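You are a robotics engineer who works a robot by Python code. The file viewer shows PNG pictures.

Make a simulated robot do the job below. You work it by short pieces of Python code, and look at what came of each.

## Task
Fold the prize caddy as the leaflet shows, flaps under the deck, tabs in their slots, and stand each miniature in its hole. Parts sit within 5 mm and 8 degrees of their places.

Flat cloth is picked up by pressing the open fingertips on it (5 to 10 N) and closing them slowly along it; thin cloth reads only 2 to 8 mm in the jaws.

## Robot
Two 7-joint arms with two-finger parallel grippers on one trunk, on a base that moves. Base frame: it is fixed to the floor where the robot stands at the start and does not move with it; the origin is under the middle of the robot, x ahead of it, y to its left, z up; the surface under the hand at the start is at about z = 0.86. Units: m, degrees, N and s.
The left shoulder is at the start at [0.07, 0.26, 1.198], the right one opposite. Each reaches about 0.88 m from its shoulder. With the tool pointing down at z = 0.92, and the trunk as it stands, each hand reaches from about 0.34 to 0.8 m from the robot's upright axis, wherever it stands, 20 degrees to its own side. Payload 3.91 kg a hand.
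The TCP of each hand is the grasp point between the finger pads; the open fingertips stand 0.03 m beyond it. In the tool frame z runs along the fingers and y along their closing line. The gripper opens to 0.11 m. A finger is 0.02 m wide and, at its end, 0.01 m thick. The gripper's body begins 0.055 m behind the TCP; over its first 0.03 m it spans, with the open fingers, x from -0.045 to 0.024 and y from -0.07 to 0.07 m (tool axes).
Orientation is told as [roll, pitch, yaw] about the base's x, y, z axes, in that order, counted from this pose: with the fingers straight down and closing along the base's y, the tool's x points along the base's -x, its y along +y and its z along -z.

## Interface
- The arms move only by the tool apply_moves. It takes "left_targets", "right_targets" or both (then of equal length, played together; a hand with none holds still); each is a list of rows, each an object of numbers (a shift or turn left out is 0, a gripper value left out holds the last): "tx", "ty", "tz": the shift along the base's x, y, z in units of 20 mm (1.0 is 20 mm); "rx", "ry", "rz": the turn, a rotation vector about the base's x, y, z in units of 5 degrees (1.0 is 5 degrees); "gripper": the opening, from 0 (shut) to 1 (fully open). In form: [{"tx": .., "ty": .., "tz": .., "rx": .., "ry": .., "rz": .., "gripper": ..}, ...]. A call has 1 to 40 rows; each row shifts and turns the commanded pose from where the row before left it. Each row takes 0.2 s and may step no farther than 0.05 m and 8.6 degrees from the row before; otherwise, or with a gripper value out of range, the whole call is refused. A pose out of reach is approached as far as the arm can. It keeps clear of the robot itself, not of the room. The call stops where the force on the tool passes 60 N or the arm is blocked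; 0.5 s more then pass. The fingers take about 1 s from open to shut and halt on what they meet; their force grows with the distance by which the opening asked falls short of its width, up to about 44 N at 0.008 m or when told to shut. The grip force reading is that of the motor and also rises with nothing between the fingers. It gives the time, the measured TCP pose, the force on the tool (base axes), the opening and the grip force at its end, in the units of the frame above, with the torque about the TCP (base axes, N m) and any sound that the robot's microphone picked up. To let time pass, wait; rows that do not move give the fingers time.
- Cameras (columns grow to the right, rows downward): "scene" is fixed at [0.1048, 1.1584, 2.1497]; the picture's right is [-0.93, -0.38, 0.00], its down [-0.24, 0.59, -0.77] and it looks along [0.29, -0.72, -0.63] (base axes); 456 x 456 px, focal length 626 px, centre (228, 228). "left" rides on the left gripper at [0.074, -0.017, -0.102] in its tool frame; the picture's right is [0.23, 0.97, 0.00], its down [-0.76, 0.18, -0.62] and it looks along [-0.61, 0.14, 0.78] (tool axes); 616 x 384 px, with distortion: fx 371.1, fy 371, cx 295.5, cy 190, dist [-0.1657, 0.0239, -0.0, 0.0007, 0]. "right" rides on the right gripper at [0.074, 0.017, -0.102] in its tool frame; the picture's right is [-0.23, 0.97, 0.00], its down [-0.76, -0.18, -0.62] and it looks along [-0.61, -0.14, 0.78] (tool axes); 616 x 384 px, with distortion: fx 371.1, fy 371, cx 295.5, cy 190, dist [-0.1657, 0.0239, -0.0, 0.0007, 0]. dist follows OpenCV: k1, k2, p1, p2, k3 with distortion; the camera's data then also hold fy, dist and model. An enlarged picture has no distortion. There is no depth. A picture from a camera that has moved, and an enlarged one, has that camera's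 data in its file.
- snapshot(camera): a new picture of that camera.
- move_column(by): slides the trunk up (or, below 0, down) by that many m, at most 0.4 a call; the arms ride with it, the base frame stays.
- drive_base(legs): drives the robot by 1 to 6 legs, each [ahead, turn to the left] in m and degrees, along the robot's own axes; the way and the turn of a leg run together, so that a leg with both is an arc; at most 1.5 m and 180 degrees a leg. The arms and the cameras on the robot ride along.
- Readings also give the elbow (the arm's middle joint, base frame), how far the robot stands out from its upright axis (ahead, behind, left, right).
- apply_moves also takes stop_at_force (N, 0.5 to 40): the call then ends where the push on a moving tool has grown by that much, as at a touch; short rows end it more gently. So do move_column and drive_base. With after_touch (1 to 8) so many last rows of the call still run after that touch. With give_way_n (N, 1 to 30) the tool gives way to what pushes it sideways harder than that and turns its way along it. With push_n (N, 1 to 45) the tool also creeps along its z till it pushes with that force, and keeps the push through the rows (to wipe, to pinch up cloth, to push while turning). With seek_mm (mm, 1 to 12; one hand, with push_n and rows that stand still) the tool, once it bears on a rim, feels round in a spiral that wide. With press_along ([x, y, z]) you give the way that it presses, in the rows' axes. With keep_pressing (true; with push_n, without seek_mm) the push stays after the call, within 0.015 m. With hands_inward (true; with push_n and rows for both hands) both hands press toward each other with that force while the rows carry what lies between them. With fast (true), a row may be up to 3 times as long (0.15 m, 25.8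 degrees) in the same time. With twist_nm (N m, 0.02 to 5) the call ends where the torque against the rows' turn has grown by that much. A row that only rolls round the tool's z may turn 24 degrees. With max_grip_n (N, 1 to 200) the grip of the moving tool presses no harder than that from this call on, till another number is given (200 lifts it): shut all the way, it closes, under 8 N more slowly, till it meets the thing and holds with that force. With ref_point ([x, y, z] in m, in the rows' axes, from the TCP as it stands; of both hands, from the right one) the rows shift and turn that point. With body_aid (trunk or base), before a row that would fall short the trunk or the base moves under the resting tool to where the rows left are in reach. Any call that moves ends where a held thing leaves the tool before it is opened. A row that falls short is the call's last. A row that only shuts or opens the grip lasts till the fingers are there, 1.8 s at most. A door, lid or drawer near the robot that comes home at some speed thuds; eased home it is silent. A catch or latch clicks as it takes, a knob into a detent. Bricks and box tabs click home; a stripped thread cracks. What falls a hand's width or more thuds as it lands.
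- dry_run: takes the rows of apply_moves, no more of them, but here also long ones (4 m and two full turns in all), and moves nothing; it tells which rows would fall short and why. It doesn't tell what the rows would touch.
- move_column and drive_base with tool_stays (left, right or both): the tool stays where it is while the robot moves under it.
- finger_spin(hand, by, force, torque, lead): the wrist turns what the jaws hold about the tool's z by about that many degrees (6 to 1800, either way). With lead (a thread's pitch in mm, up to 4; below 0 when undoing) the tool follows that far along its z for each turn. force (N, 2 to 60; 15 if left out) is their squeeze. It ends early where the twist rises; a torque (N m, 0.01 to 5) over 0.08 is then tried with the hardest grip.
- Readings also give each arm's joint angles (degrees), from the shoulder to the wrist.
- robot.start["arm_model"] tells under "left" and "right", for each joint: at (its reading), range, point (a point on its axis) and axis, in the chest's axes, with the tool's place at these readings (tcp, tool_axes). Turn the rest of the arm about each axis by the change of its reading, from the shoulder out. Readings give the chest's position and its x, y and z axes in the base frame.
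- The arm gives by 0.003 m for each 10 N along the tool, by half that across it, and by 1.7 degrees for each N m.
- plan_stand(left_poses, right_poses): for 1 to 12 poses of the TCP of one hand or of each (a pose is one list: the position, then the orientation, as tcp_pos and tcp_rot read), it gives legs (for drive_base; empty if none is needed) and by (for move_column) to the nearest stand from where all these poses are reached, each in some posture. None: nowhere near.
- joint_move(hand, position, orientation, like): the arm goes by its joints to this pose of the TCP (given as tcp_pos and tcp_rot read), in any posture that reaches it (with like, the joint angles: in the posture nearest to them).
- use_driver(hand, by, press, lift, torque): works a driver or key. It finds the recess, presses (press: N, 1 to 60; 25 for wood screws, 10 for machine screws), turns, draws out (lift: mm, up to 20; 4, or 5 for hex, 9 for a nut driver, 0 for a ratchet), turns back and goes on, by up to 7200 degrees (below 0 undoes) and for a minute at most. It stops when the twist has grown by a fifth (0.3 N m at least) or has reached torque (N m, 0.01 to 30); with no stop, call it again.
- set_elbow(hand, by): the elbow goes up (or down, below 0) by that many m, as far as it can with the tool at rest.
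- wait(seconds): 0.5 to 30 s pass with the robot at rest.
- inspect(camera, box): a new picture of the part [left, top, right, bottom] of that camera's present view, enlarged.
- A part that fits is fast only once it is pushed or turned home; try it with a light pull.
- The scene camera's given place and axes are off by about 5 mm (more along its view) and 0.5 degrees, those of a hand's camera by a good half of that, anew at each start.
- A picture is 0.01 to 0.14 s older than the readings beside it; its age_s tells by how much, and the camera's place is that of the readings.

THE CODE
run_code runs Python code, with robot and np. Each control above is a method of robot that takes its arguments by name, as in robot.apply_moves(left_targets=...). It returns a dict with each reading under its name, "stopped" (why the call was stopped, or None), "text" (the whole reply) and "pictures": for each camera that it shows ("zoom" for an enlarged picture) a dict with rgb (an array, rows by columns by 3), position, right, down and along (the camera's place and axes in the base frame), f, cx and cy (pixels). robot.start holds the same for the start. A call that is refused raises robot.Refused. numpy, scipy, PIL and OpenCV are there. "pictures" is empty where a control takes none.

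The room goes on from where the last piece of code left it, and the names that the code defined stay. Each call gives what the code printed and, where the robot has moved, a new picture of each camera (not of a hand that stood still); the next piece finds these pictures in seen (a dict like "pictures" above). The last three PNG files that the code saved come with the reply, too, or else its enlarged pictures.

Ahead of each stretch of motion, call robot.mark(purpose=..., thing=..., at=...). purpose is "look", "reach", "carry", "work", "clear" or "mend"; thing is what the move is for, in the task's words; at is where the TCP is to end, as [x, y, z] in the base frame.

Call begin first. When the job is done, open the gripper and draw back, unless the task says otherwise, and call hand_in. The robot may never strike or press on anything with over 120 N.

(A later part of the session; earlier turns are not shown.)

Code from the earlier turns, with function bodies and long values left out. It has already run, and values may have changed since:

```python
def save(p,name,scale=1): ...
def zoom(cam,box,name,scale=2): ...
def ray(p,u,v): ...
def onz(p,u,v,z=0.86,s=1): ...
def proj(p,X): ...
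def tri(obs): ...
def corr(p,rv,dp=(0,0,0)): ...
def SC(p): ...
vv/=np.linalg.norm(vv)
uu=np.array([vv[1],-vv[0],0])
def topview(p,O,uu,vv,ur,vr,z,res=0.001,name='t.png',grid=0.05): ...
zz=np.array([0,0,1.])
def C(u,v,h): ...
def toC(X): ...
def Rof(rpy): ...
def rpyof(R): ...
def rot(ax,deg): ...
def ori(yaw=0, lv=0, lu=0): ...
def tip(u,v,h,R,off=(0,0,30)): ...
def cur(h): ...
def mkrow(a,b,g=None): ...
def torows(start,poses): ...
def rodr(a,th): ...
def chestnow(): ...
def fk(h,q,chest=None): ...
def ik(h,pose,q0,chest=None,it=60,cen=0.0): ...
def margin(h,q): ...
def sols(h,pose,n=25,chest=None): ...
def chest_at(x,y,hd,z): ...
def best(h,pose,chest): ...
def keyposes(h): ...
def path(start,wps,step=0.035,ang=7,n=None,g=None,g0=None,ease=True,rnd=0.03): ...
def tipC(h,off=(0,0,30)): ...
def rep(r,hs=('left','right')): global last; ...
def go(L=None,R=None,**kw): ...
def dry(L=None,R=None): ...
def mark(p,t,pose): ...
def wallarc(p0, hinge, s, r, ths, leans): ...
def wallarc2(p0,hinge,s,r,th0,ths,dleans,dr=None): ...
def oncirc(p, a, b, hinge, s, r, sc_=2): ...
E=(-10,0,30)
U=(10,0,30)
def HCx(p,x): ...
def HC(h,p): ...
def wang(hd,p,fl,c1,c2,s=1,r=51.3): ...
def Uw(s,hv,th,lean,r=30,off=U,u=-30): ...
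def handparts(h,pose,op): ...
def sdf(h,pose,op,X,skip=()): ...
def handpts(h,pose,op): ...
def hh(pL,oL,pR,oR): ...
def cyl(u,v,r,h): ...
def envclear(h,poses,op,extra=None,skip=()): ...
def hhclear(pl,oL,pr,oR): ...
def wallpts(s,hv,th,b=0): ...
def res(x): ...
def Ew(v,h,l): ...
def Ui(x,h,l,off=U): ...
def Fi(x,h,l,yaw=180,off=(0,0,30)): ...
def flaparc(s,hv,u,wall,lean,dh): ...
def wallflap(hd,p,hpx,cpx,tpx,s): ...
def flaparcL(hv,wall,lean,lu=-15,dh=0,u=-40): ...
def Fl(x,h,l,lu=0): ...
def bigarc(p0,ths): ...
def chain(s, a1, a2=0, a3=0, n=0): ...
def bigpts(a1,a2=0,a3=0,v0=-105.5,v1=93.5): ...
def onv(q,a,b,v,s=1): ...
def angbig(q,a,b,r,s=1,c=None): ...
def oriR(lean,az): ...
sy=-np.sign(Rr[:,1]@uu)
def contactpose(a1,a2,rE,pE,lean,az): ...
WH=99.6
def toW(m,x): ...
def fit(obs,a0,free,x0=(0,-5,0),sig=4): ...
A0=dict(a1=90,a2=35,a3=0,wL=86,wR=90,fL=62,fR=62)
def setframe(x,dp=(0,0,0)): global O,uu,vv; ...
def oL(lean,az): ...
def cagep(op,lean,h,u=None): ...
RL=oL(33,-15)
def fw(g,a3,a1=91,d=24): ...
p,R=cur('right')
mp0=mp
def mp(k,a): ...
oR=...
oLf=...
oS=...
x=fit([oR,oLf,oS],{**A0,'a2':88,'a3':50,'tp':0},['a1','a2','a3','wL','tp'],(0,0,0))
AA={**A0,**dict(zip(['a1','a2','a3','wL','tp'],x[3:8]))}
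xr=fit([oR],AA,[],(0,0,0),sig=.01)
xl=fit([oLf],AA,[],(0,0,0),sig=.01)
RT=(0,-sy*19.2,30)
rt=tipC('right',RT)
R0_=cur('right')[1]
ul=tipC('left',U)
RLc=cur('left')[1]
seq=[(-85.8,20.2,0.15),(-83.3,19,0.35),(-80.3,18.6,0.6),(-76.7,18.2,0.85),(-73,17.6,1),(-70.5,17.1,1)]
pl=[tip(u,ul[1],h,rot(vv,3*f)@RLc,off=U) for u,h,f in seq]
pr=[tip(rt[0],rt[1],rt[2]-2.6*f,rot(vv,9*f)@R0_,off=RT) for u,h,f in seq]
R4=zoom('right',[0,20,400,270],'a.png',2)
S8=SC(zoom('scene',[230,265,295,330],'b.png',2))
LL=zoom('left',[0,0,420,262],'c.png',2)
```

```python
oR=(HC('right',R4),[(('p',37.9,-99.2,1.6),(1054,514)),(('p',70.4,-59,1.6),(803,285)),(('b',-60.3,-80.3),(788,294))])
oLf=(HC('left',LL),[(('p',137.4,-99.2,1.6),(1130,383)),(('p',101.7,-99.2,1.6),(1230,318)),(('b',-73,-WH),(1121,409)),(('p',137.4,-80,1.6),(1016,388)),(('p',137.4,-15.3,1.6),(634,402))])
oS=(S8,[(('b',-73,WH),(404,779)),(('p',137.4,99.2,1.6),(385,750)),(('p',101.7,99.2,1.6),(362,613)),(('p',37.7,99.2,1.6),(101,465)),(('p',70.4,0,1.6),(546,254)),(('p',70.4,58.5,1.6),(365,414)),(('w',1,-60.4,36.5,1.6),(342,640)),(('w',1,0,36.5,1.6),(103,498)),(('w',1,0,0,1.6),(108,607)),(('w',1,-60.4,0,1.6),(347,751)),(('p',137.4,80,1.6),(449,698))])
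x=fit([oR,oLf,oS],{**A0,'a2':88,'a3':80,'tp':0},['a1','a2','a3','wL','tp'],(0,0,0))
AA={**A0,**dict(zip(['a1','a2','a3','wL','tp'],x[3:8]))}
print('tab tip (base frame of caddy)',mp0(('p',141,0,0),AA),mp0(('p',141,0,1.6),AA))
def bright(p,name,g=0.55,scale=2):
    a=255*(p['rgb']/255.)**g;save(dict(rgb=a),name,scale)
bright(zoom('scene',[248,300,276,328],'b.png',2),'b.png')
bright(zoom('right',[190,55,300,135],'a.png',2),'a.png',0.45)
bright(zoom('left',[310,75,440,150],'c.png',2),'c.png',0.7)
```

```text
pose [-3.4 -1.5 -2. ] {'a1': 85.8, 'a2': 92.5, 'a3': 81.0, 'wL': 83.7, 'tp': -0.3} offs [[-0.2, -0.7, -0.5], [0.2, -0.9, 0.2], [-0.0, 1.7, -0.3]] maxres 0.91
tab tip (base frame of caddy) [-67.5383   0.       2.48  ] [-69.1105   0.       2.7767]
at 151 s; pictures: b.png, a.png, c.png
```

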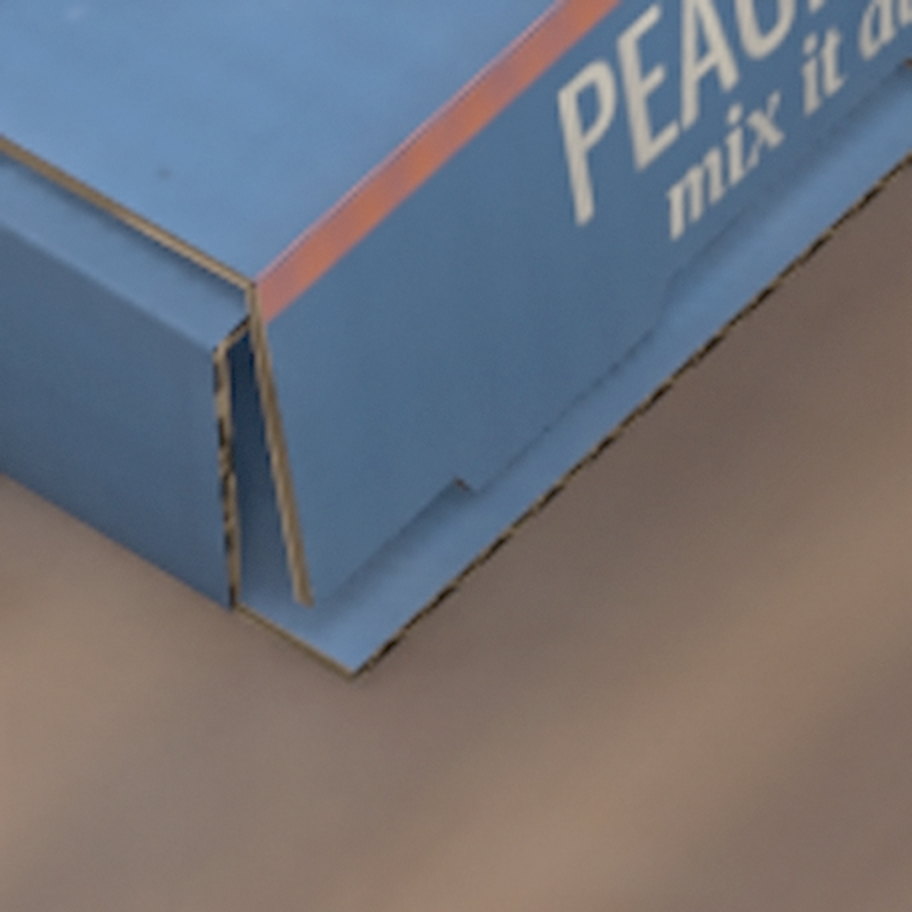

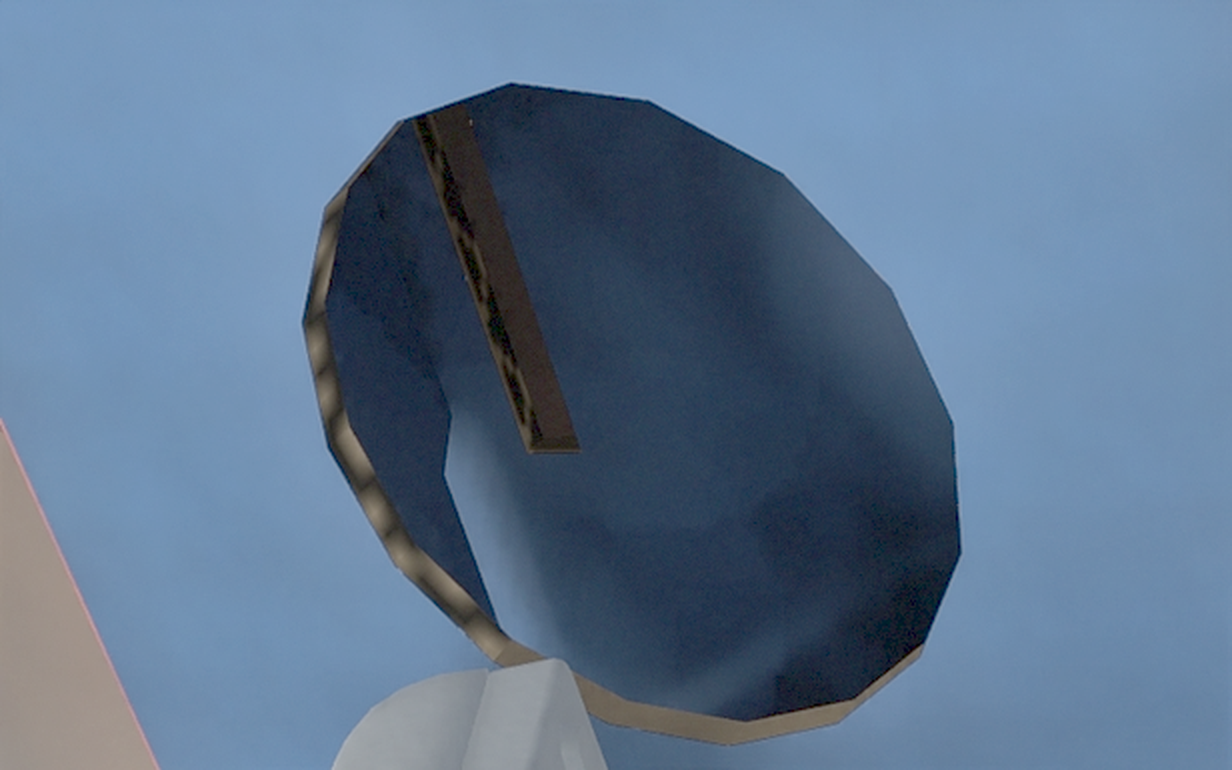

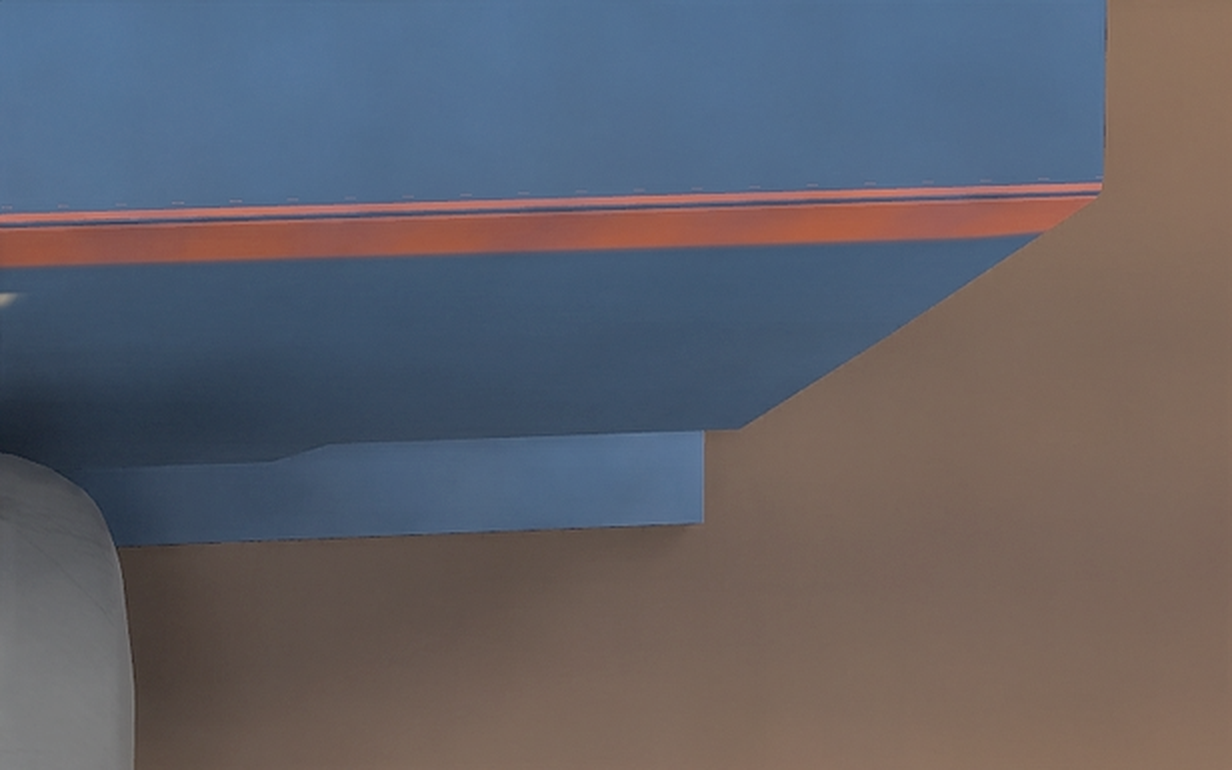

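```python
setframe(x)
def rel(du=0,dv=0,dh=0,g=None,n=1):
    d=(du*uu+dv*vv+dh*zz)/20/n;row=dict(tx=float(d[0]),ty=float(d[1]),tz=float(d[2]))
    if g is not None: row['gripper']=g/110
    return [row]*n
p,R=cur('left');mark('work','bring the tabs over their slots',(p+uu*0.0045,R))
r=rep(robot.apply_moves(left_targets=rel(4.4,0.5,0,n=4)+[{}]*3,stop_at_force=10))
def look3():
    global S8,R4,LL
    S8=SC(zoom('scene',[230,285,280,335],'b.png',2));bright(S8,'b.png',0.7)
    R4=zoom('right',[190,55,300,135],'a.png',2);bright(R4,'a.png',0.45)
    LL=zoom('left',[310,75,440,150],'c.png',2);bright(LL,'c.png',0.7)
look3()
```

```text
left tip [-69.4 -57.2  10.2] rot [1.1, 29.7, 148.7] F [-4.9  1.7 -1.4] op 0.0002 gf 25.5 q [  99.  -13. -113.  114.  -64.  -31.    3.]
right tip [-14.1 -78.8  37. ] rot [-21.7, 0.0, -107.4] F [ 4.1 -1.3  0.9] op 0.0389 gf 1.7 q [ 107.   16. -125.   95.  -56.   35.  -84.]
  > left_mean force: [-4.19, 3.17, -1.03]
  > right_mean force: [4.46, -3.07, 0.69]
  > left joints allow a turn about the tool's z of: [180.0, -170.0]
at 153 s; pictures: scene, left, b.png, a.png, c.png
```

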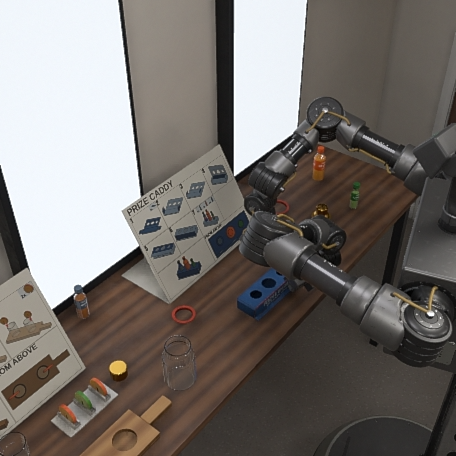

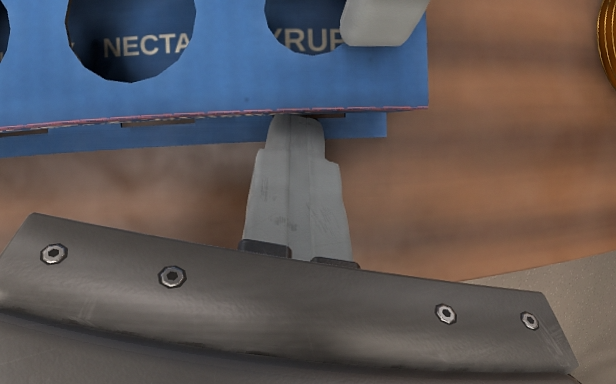

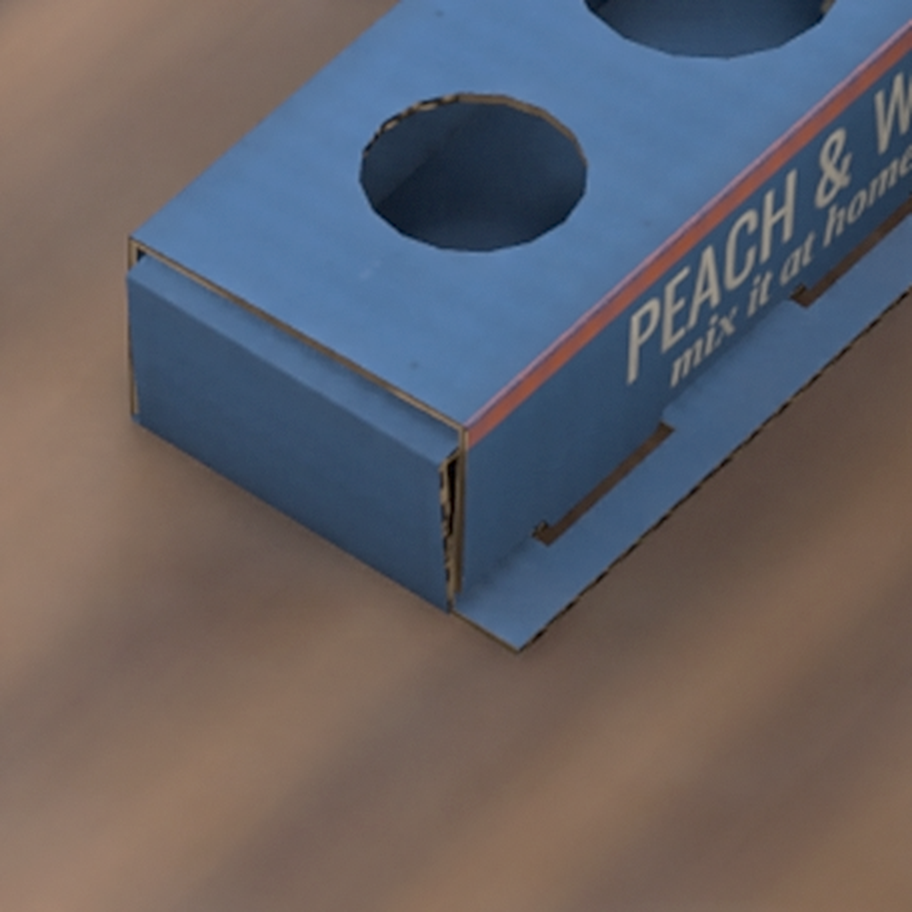

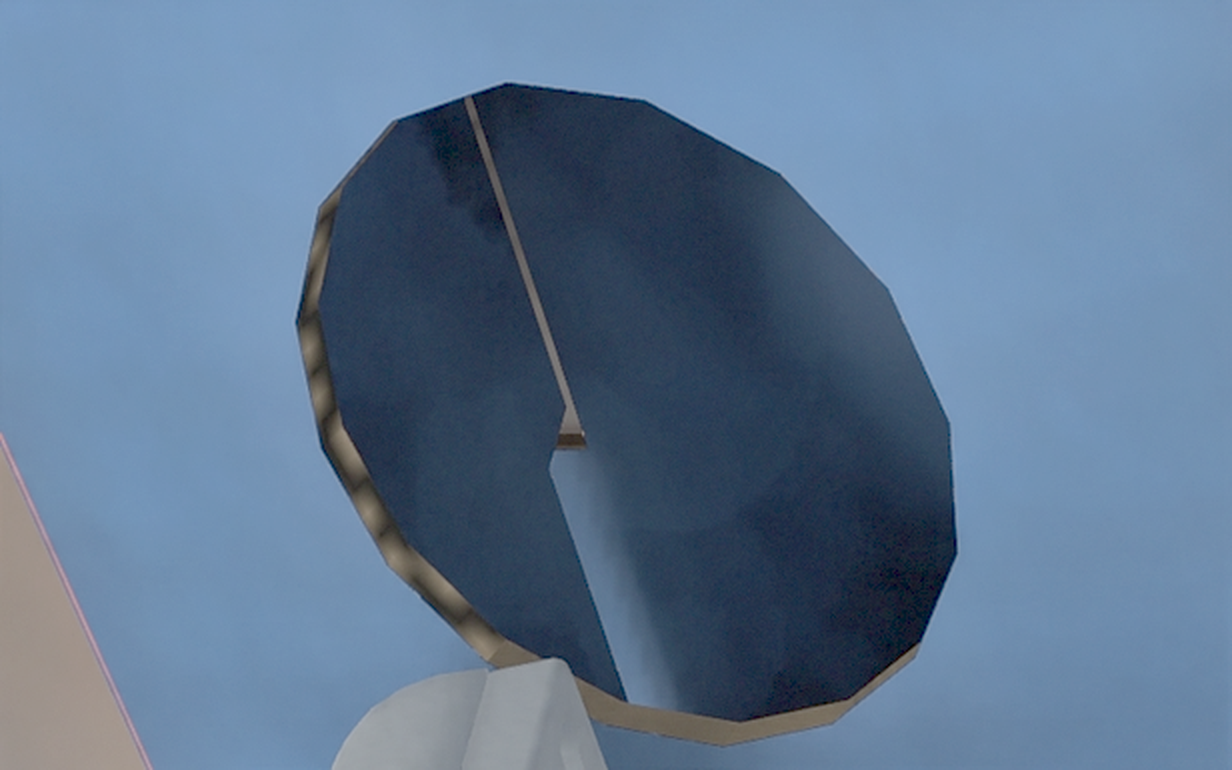

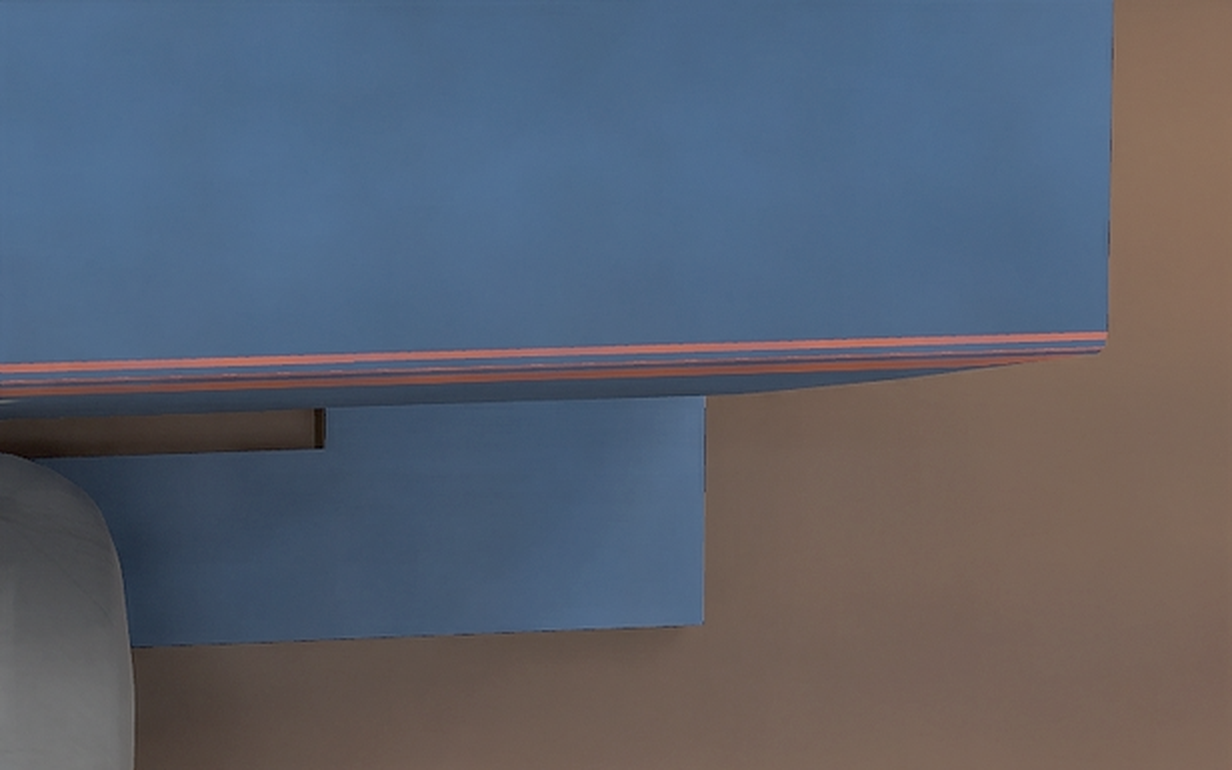

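```python
p,R=cur('left');mark('work','push the tabs into their slots',(p-zz*0.0027,R))
r=rep(robot.apply_moves(left_targets=rel(-0.8,0,-0.3)+rel(0,0,-2.4,n=3)+[{}]*3,right_targets=[{}]+rel(0,0,-2.4,n=3)+[{}]*3,stop_at_force=14))
print(tipC('right',(0,sy*19.2,30)),tipC('left',U),tipC('left',E))
look3()
```

```text
left tip [-70.1 -57.3   7.8] rot [1.0, 29.7, 148.5] F [-2.6  0.1  2.3] op 0.0002 gf 25.5 q [  99.  -13. -113.  114.  -64.  -32.    3.]
right tip [-13.9 -77.8  34.4] rot [-21.9, 0.1, -107.2] F [ 1.2 -0.7  1. ] op 0.0385 gf 0.6 q [ 106.   16. -125.   94.  -56.   35.  -84.]
  > left_mean force: [-2.67, 0.76, 1.94]
  > right_mean force: [2.0, -1.15, 1.1]
  > left joints allow a turn about the tool's z of: [170.0, -170.0]
  > right joints allow a turn about the tool's z of: [260.0, -90.0]
  > heard: click, click, click
[-31.7177 -78.1471  41.5263] [-61.6597 -59.2498  12.7996] [-78.5725 -55.2795   2.8904]
at 155 s; pictures: scene, b.png, a.png, c.png
```

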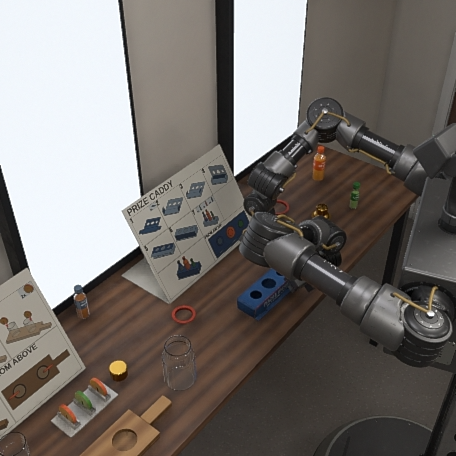

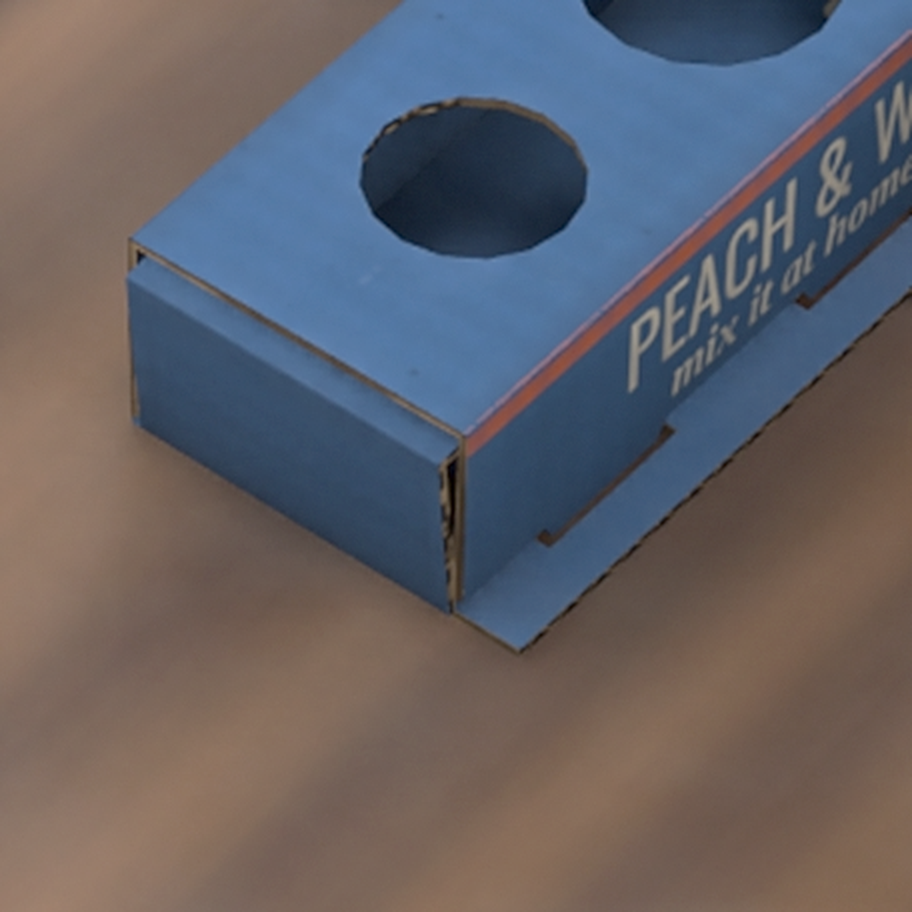

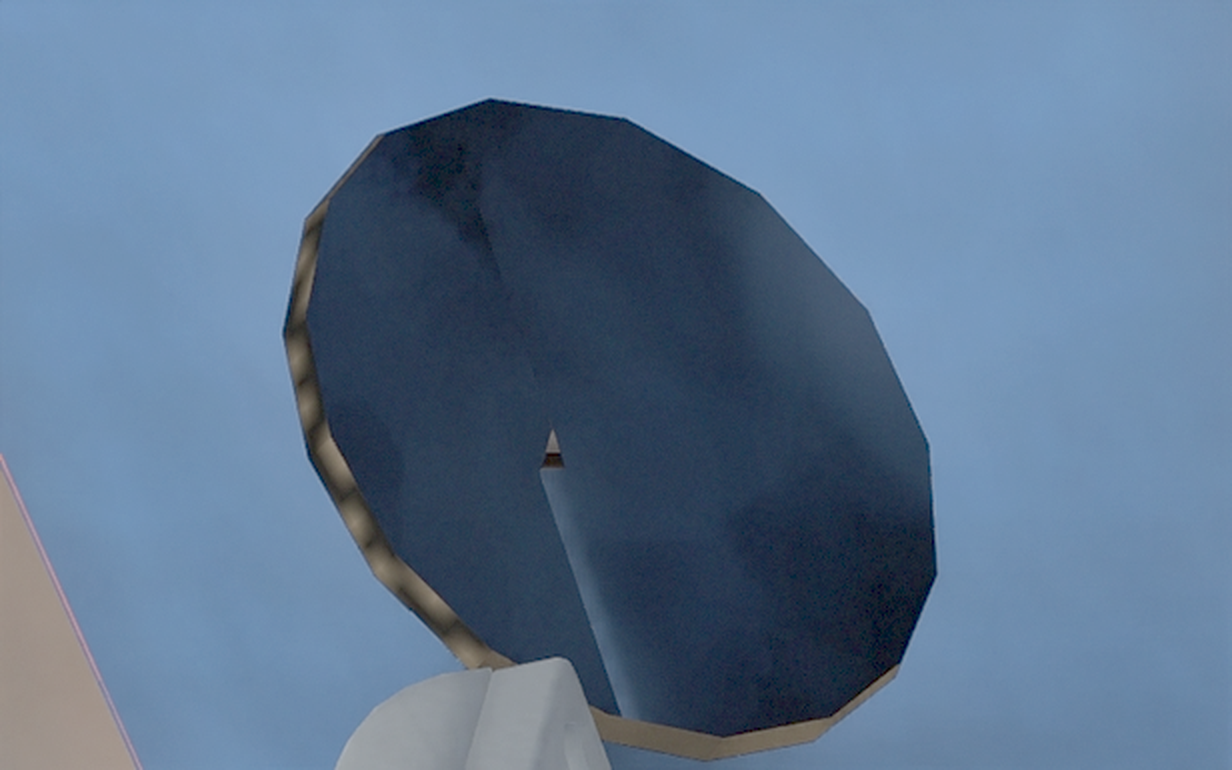

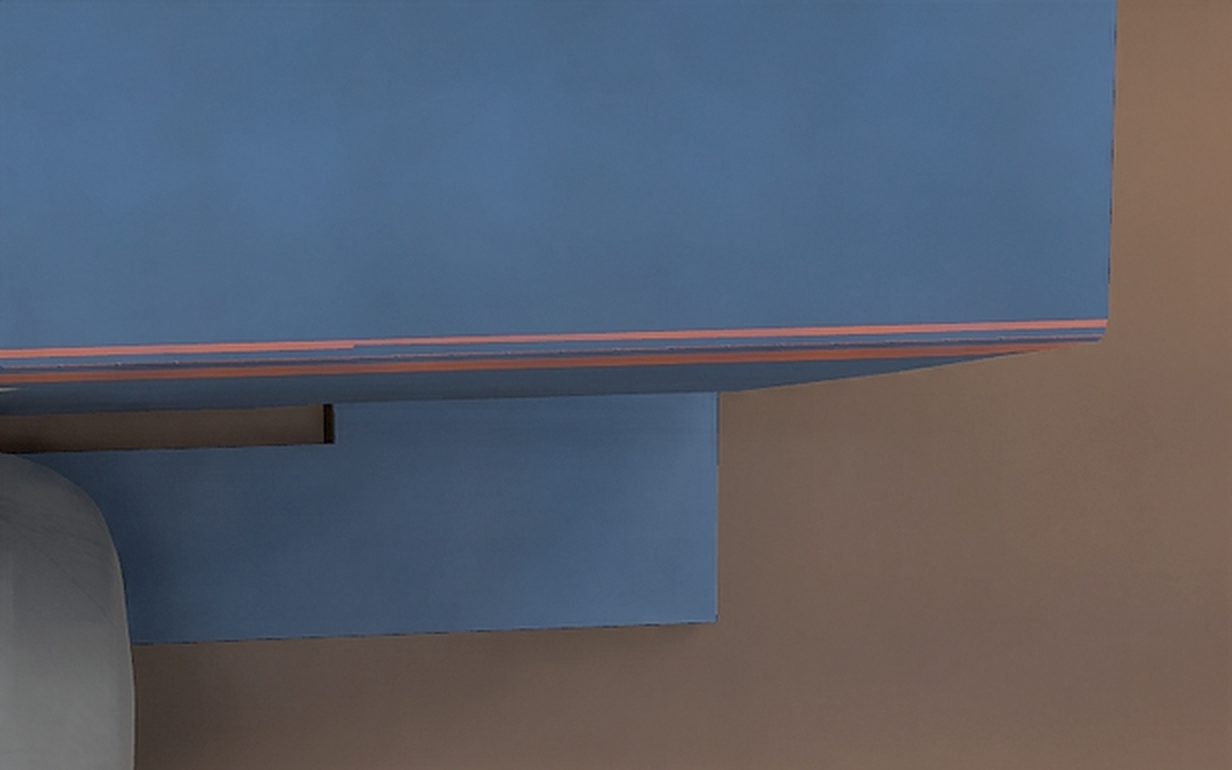

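```python
p,R=cur('right');mark('work','press the tabs home',(p-zz*0.002,R))
r=rep(robot.apply_moves(left_targets=rel(0,0,-0.9,n=3)+[{}]*2,right_targets=rel(0,0,-2.4,n=3)+[{}]*2,stop_at_force=12))
p,R=cur('left');mark('clear','front wall',(p-uu*0.012+zz*0.004,R))
r=rep(robot.apply_moves(left_targets=rel(-1.5,0,0.3)+rel(-4,0,1.5)+rel(-6.5,0,2.5)+[{}]*2))
look3()
```

```text
left tip [-69.7 -57.    7.7] rot [1.0, 29.7, 148.6] F [-2.9  1.8  0.5] op 0.0002 gf 25.2 q [  99.  -13. -113.  114.  -64.  -32.    3.]
right tip [-14.5 -79.   32.6] rot [-21.9, 0.1, -107.3] F [ 3.8 -0.4  2.2] op 0.0388 gf 1.3 q [ 106.   16. -125.   94.  -56.   35.  -84.]
  > left_mean force: [-2.32, 2.06, 0.27]
  > right_mean force: [3.02, -1.82, 3.37]
  > left joints allow a turn about the tool's z of: [170.0, -170.0]
  > right joints allow a turn about the tool's z of: [260.0, -90.0]
left tip [-82.2 -57.4  13.2] rot [1.1, 29.8, 148.7] F [-0.8 -0.2  0.1] op 0.0002 gf 25.6 q [ 100.  -14. -113.  116.  -66.  -32.    6.]
right tip [-13.3 -78.7  32.3] rot [-22.0, 0.1, -107.2] F [ 1.2 -0.2  3.5] op 0.0389 gf 1.5 q [ 106.   16. -125.   94.  -56.   35.  -84.]
  > left_mean force: [-0.32, 0.26, 0.42]
  > right_mean force: [0.69, -0.47, 3.14]
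  > left joints allow a turn about the tool's z of: [180.0, -170.0]
at 157 s; pictures: scene, left, b.png, a.png, c.png
```

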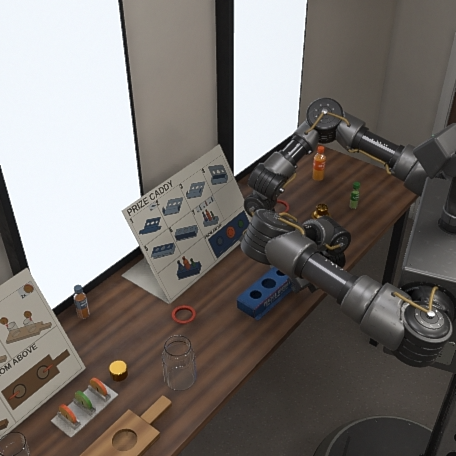

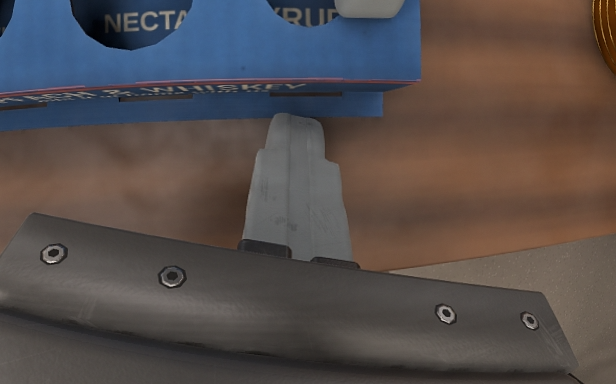

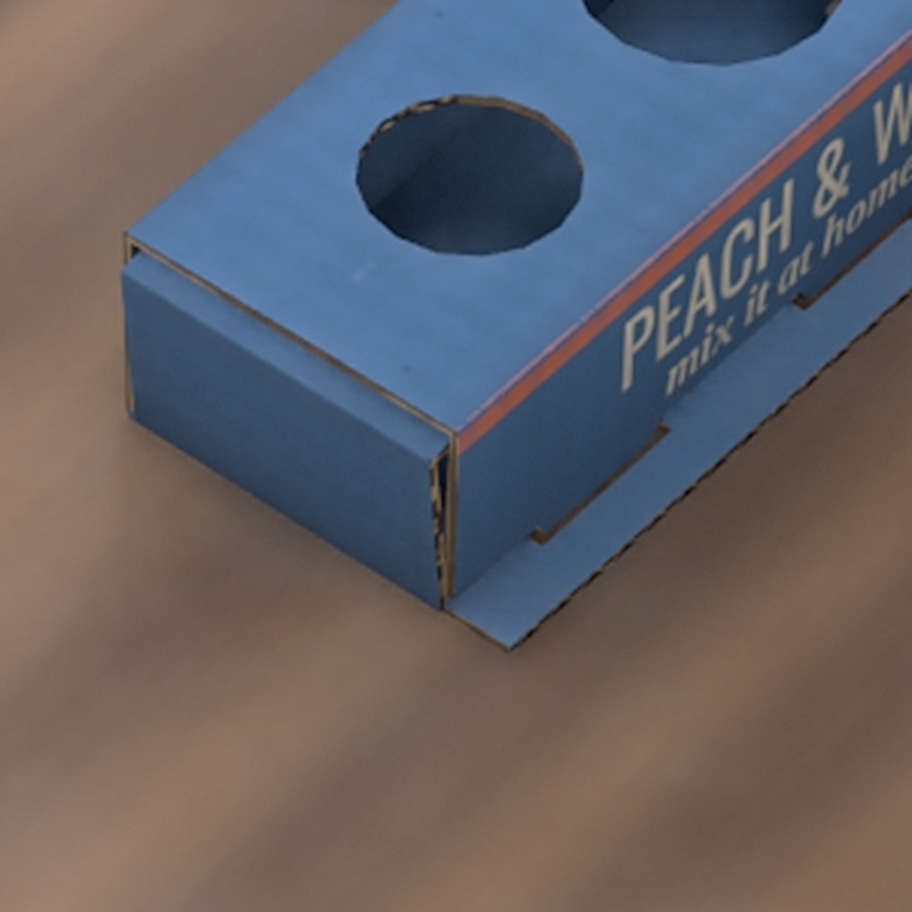

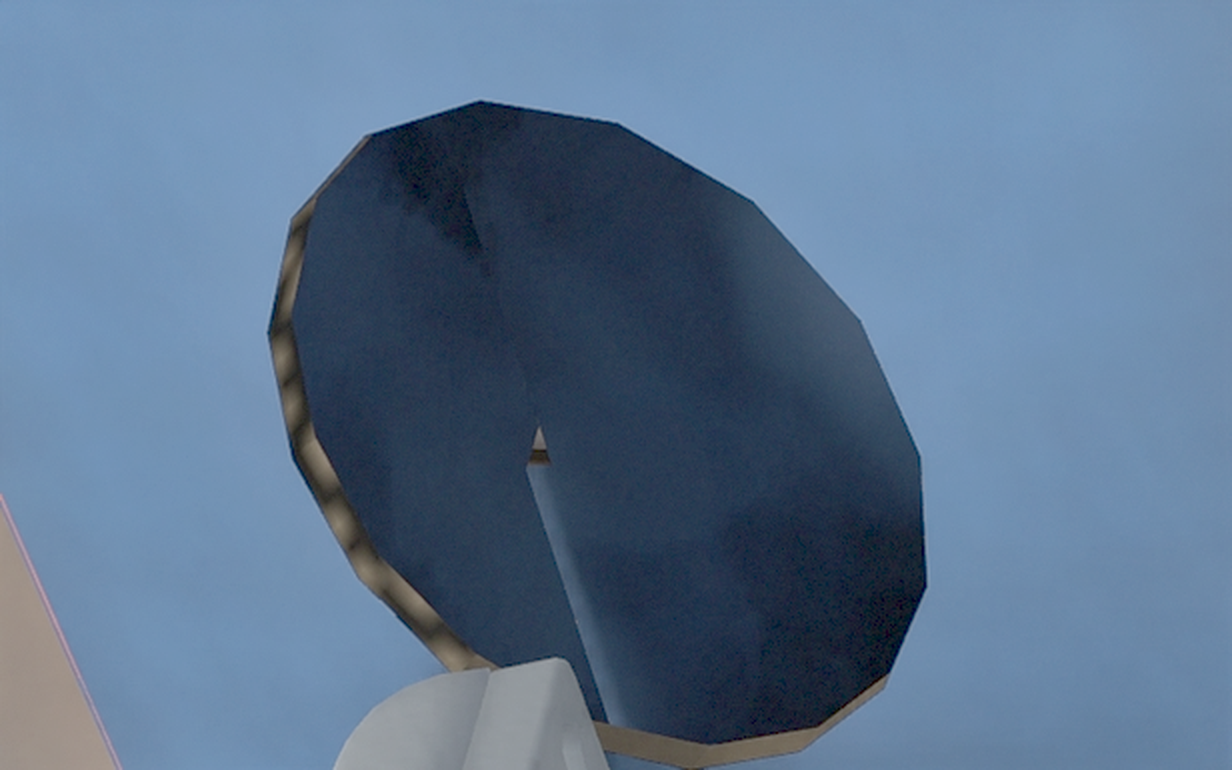

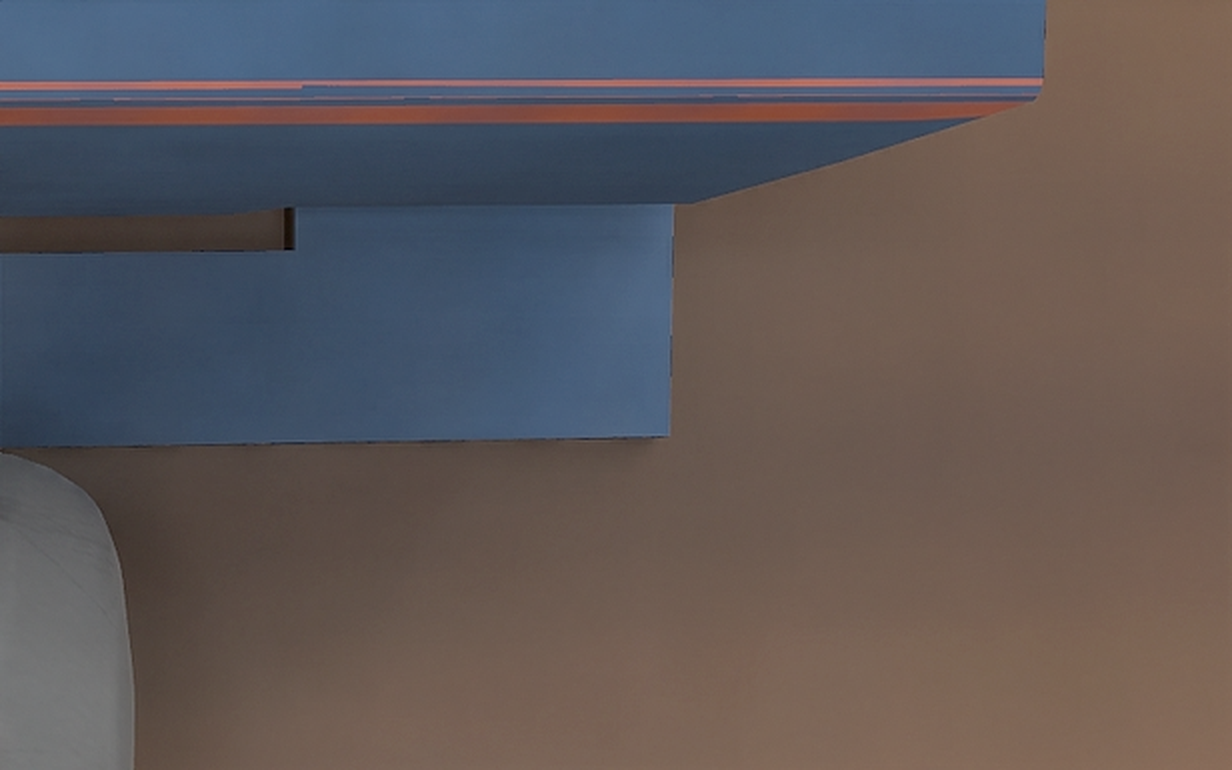

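```python
a=tip(-31,122,27,ori(180))
pl=path(cur('left'),[tip(-98,-20,24,oL(26,-15)),tip(-96,118,28,oL(8,-6)),tip(-55,128,27,oL(2,-2)),a],step=0.03,rnd=0.02)
box=np.vstack([bigpts(87,93,89,-99,99),wallpts(1,99.6,84,90)])
envclear('left',pl,0,dict(box=box));hhclear(pl,0,[cur('right')],39)
p,R=cur('right');pr=[(p-zz*0.0022*min(1,(i+1)/6),R) for i in range(len(pl))]
if dry(pl,pr):
    mark('reach','left end wall',a);go(pl,pr)
LL=zoom('left',[200,0,500,188],'b.png',2)
```

```text
left clear {'box': (9, 'finger', 10)}
hands (28, 'cam', 'body', 0)
dry: every row is in reach
left tip [-30.5 123.4  25.8] rot [0.0, 0.1, 161.9] F [-0.1  0.4  0.3] op 0.0002 gf 25.6 q [ 102.    6. -114.   93.  -67.   11.  -21.]
right tip [-15.9 -78.9  32.4] rot [-22.3, 0.1, -107.2] F [-0.3 -0.1  6.9] op 0.0389 gf 2.7 q [ 106.   16. -125.   94.  -56.   35.  -85.]
  > left joints allow a turn about the tool's z of: [160.0, -200.0]
  > right joints allow a turn about the tool's z of: [260.0, -90.0]
at 160 s; pictures: scene, left, b.png
```

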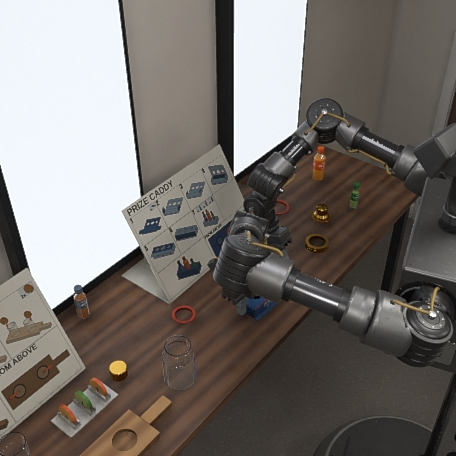

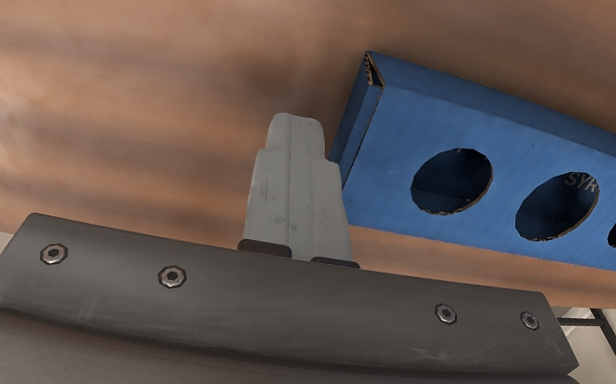

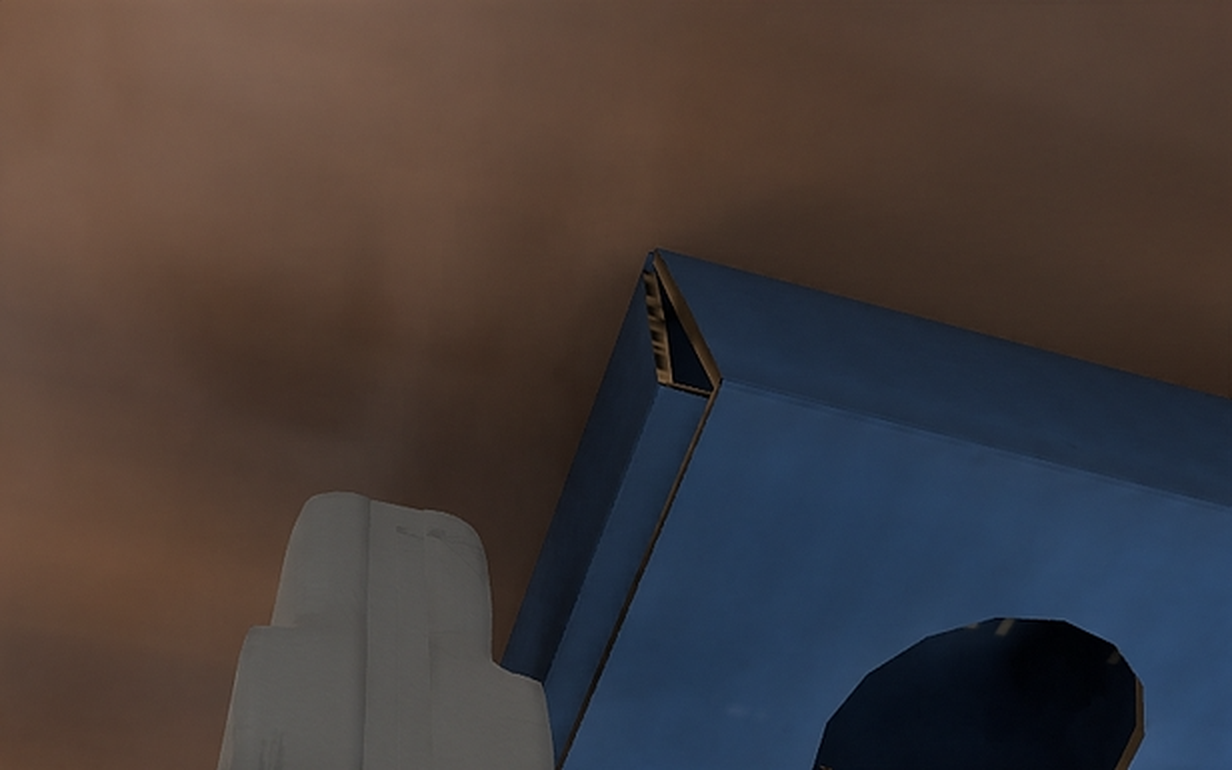

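```python
q=HC('left',LL);dk_=toC(onz(q,721,381,z=0.9003,s=2));wl=toC(onz(q,660,386,z=0.8975,s=2));bs=toC(onz(q,650,253,z=0.860,s=2));print(dk_,wl,bs)
t=tipC('left');dv=dk_[1]+0.4+10-t[1];print(dv)
p,R=cur('left');mark('work','push the left end wall flush',(p+vv*dv/1000,R))
r=rep(robot.apply_moves(left_targets=rel(0,dv+3,0,n=3)+rel(0,-3,0,n=2)+[{}]*2,stop_at_force=5))
LL=zoom('left',[200,0,500,188],'b.png',2)
```

```text
[ 3.942  99.6994 40.3   ] [  1.2938 103.9434  37.5   ] [ 2.4004 99.4218  0.    ]
-13.303062379110102
left tip [-30.  110.2  26.9] rot [-0.1, 0.2, 161.9] F [0.4 4.5 2.4] op 0.0002 gf 25.3 q [ 102.    4. -114.   92.  -67.   11.  -20.]
right tip [-16.  -79.   32.3] rot [-22.3, 0.0, -107.2] F [ 0.3 -1.3  7.5] op 0.0389 gf 2.9 q [ 106.   16. -125.   94.  -56.   35.  -85.]
  > left_mean force: [1.84, 3.03, 2.22]
  > right_mean force: [-0.06, -1.3, 6.8]
  > left joints allow a turn about the tool's z of: [160.0, -190.0]
at 161 s; pictures: scene, left, b.png
```

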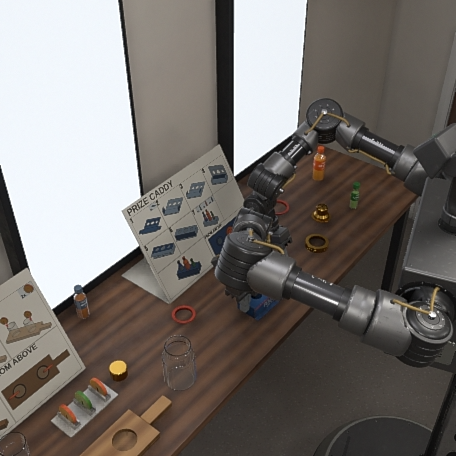

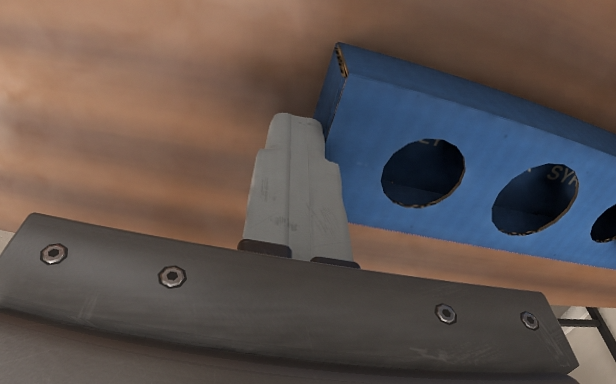

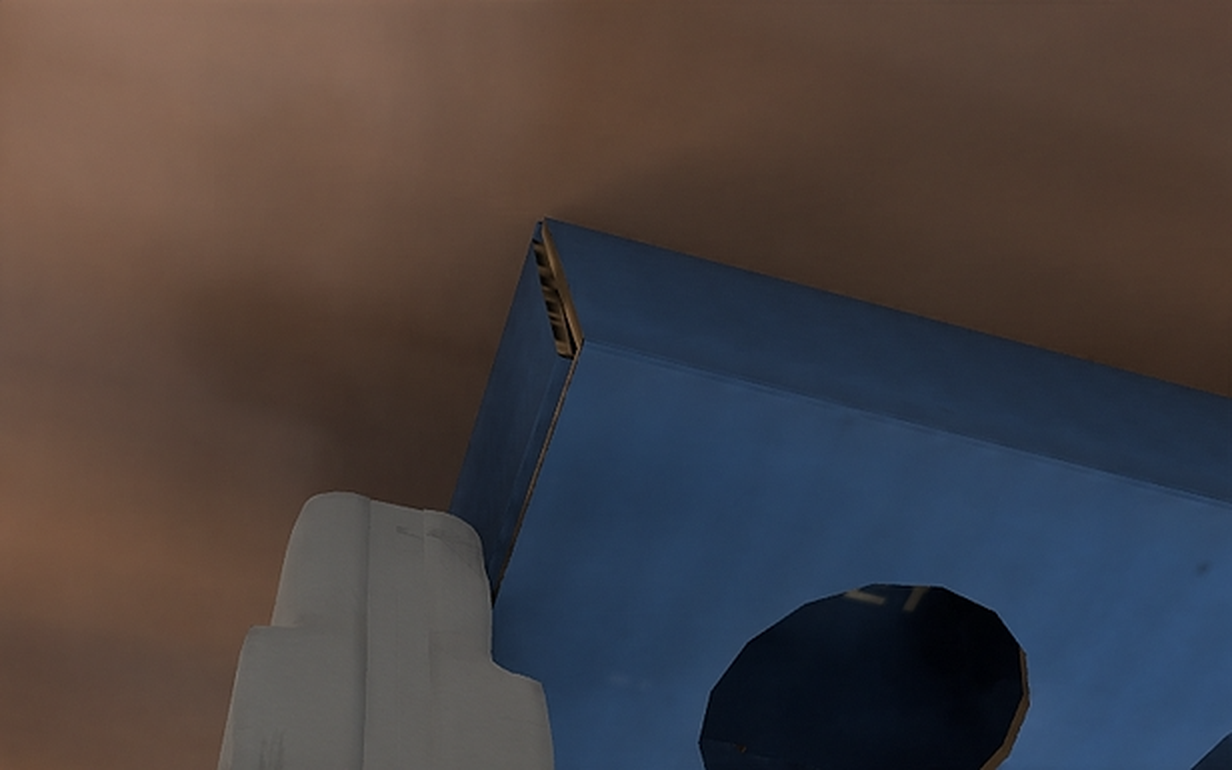

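```python
q=HC('left',LL);print(toC(onz(q,584,342,z=0.9003,s=2)),toC(onz(q,558,357,z=0.8975,s=2)),toC(onz(q,539,222,z=0.860,s=2)))
tl=tipC('left');tr=tipC('right');pR=cur('right')
pl=[tip(tl[0],tl[1]+3,tl[2],ori(180)),tip(tl[0],tl[1]+9,tl[2]+2,ori(180))]
pl+=path(pl[-1],[tip(-25,135,60,ori(180)),tip(-10,160,160,ori(180,0,-10))],step=0.03,n=7,g=50)
pr=[(pR[0]+zz*0.003+uu*0.0005,pR[1]),(pR[0]+zz*0.009+uu*0.003,pR[1])]
pr+=path(pr[-1],[tip(-10,-82,75,ori(268,0,16)),tip(-10,-150,160,ori(245,0,2))],step=0.03,n=7,g=50)
if dry(pl,pr):
    mark('clear','folded caddy',pl[-1]);go(pl,pr)
S9=SC(zoom('scene',[228,252,308,332],'b.png',2));bright(S9,'b.png',0.8)
SW=SC(zoom('scene',[55,275,110,330],'a.png',2));SR=SC(zoom('scene',[360,130,456,456],'c.png',2))
```

```text
[  4.0653 100.1463  40.3   ] [  1.2832 101.3755  37.5   ] [  2.5811 100.3336   0.    ]
dry: every row is in reach
left tip [-10.3 159.9 158.6] rot [0.0, 10.1, 161.5] F [0.4 0.3 0.5] op 0.0497 gf 0.1 q [ 116.   14. -109.  100.  -70.   14.  -22.]
right tip [  -9.8 -150.5  155.7] rot [-1.6, -1.0, -133.1] F [-0.3 -0.6  0.5] op 0.0495 gf 0.0 q [ 126.   28. -119.  120.  -65.   23.  -48.]
  > left joints allow a turn about the tool's z of: [160.0, -190.0]
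  > right joints allow a turn about the tool's z of: [220.0, -120.0]
at 164 s; pictures: scene, right, left, b.png, a.png, c.png
```

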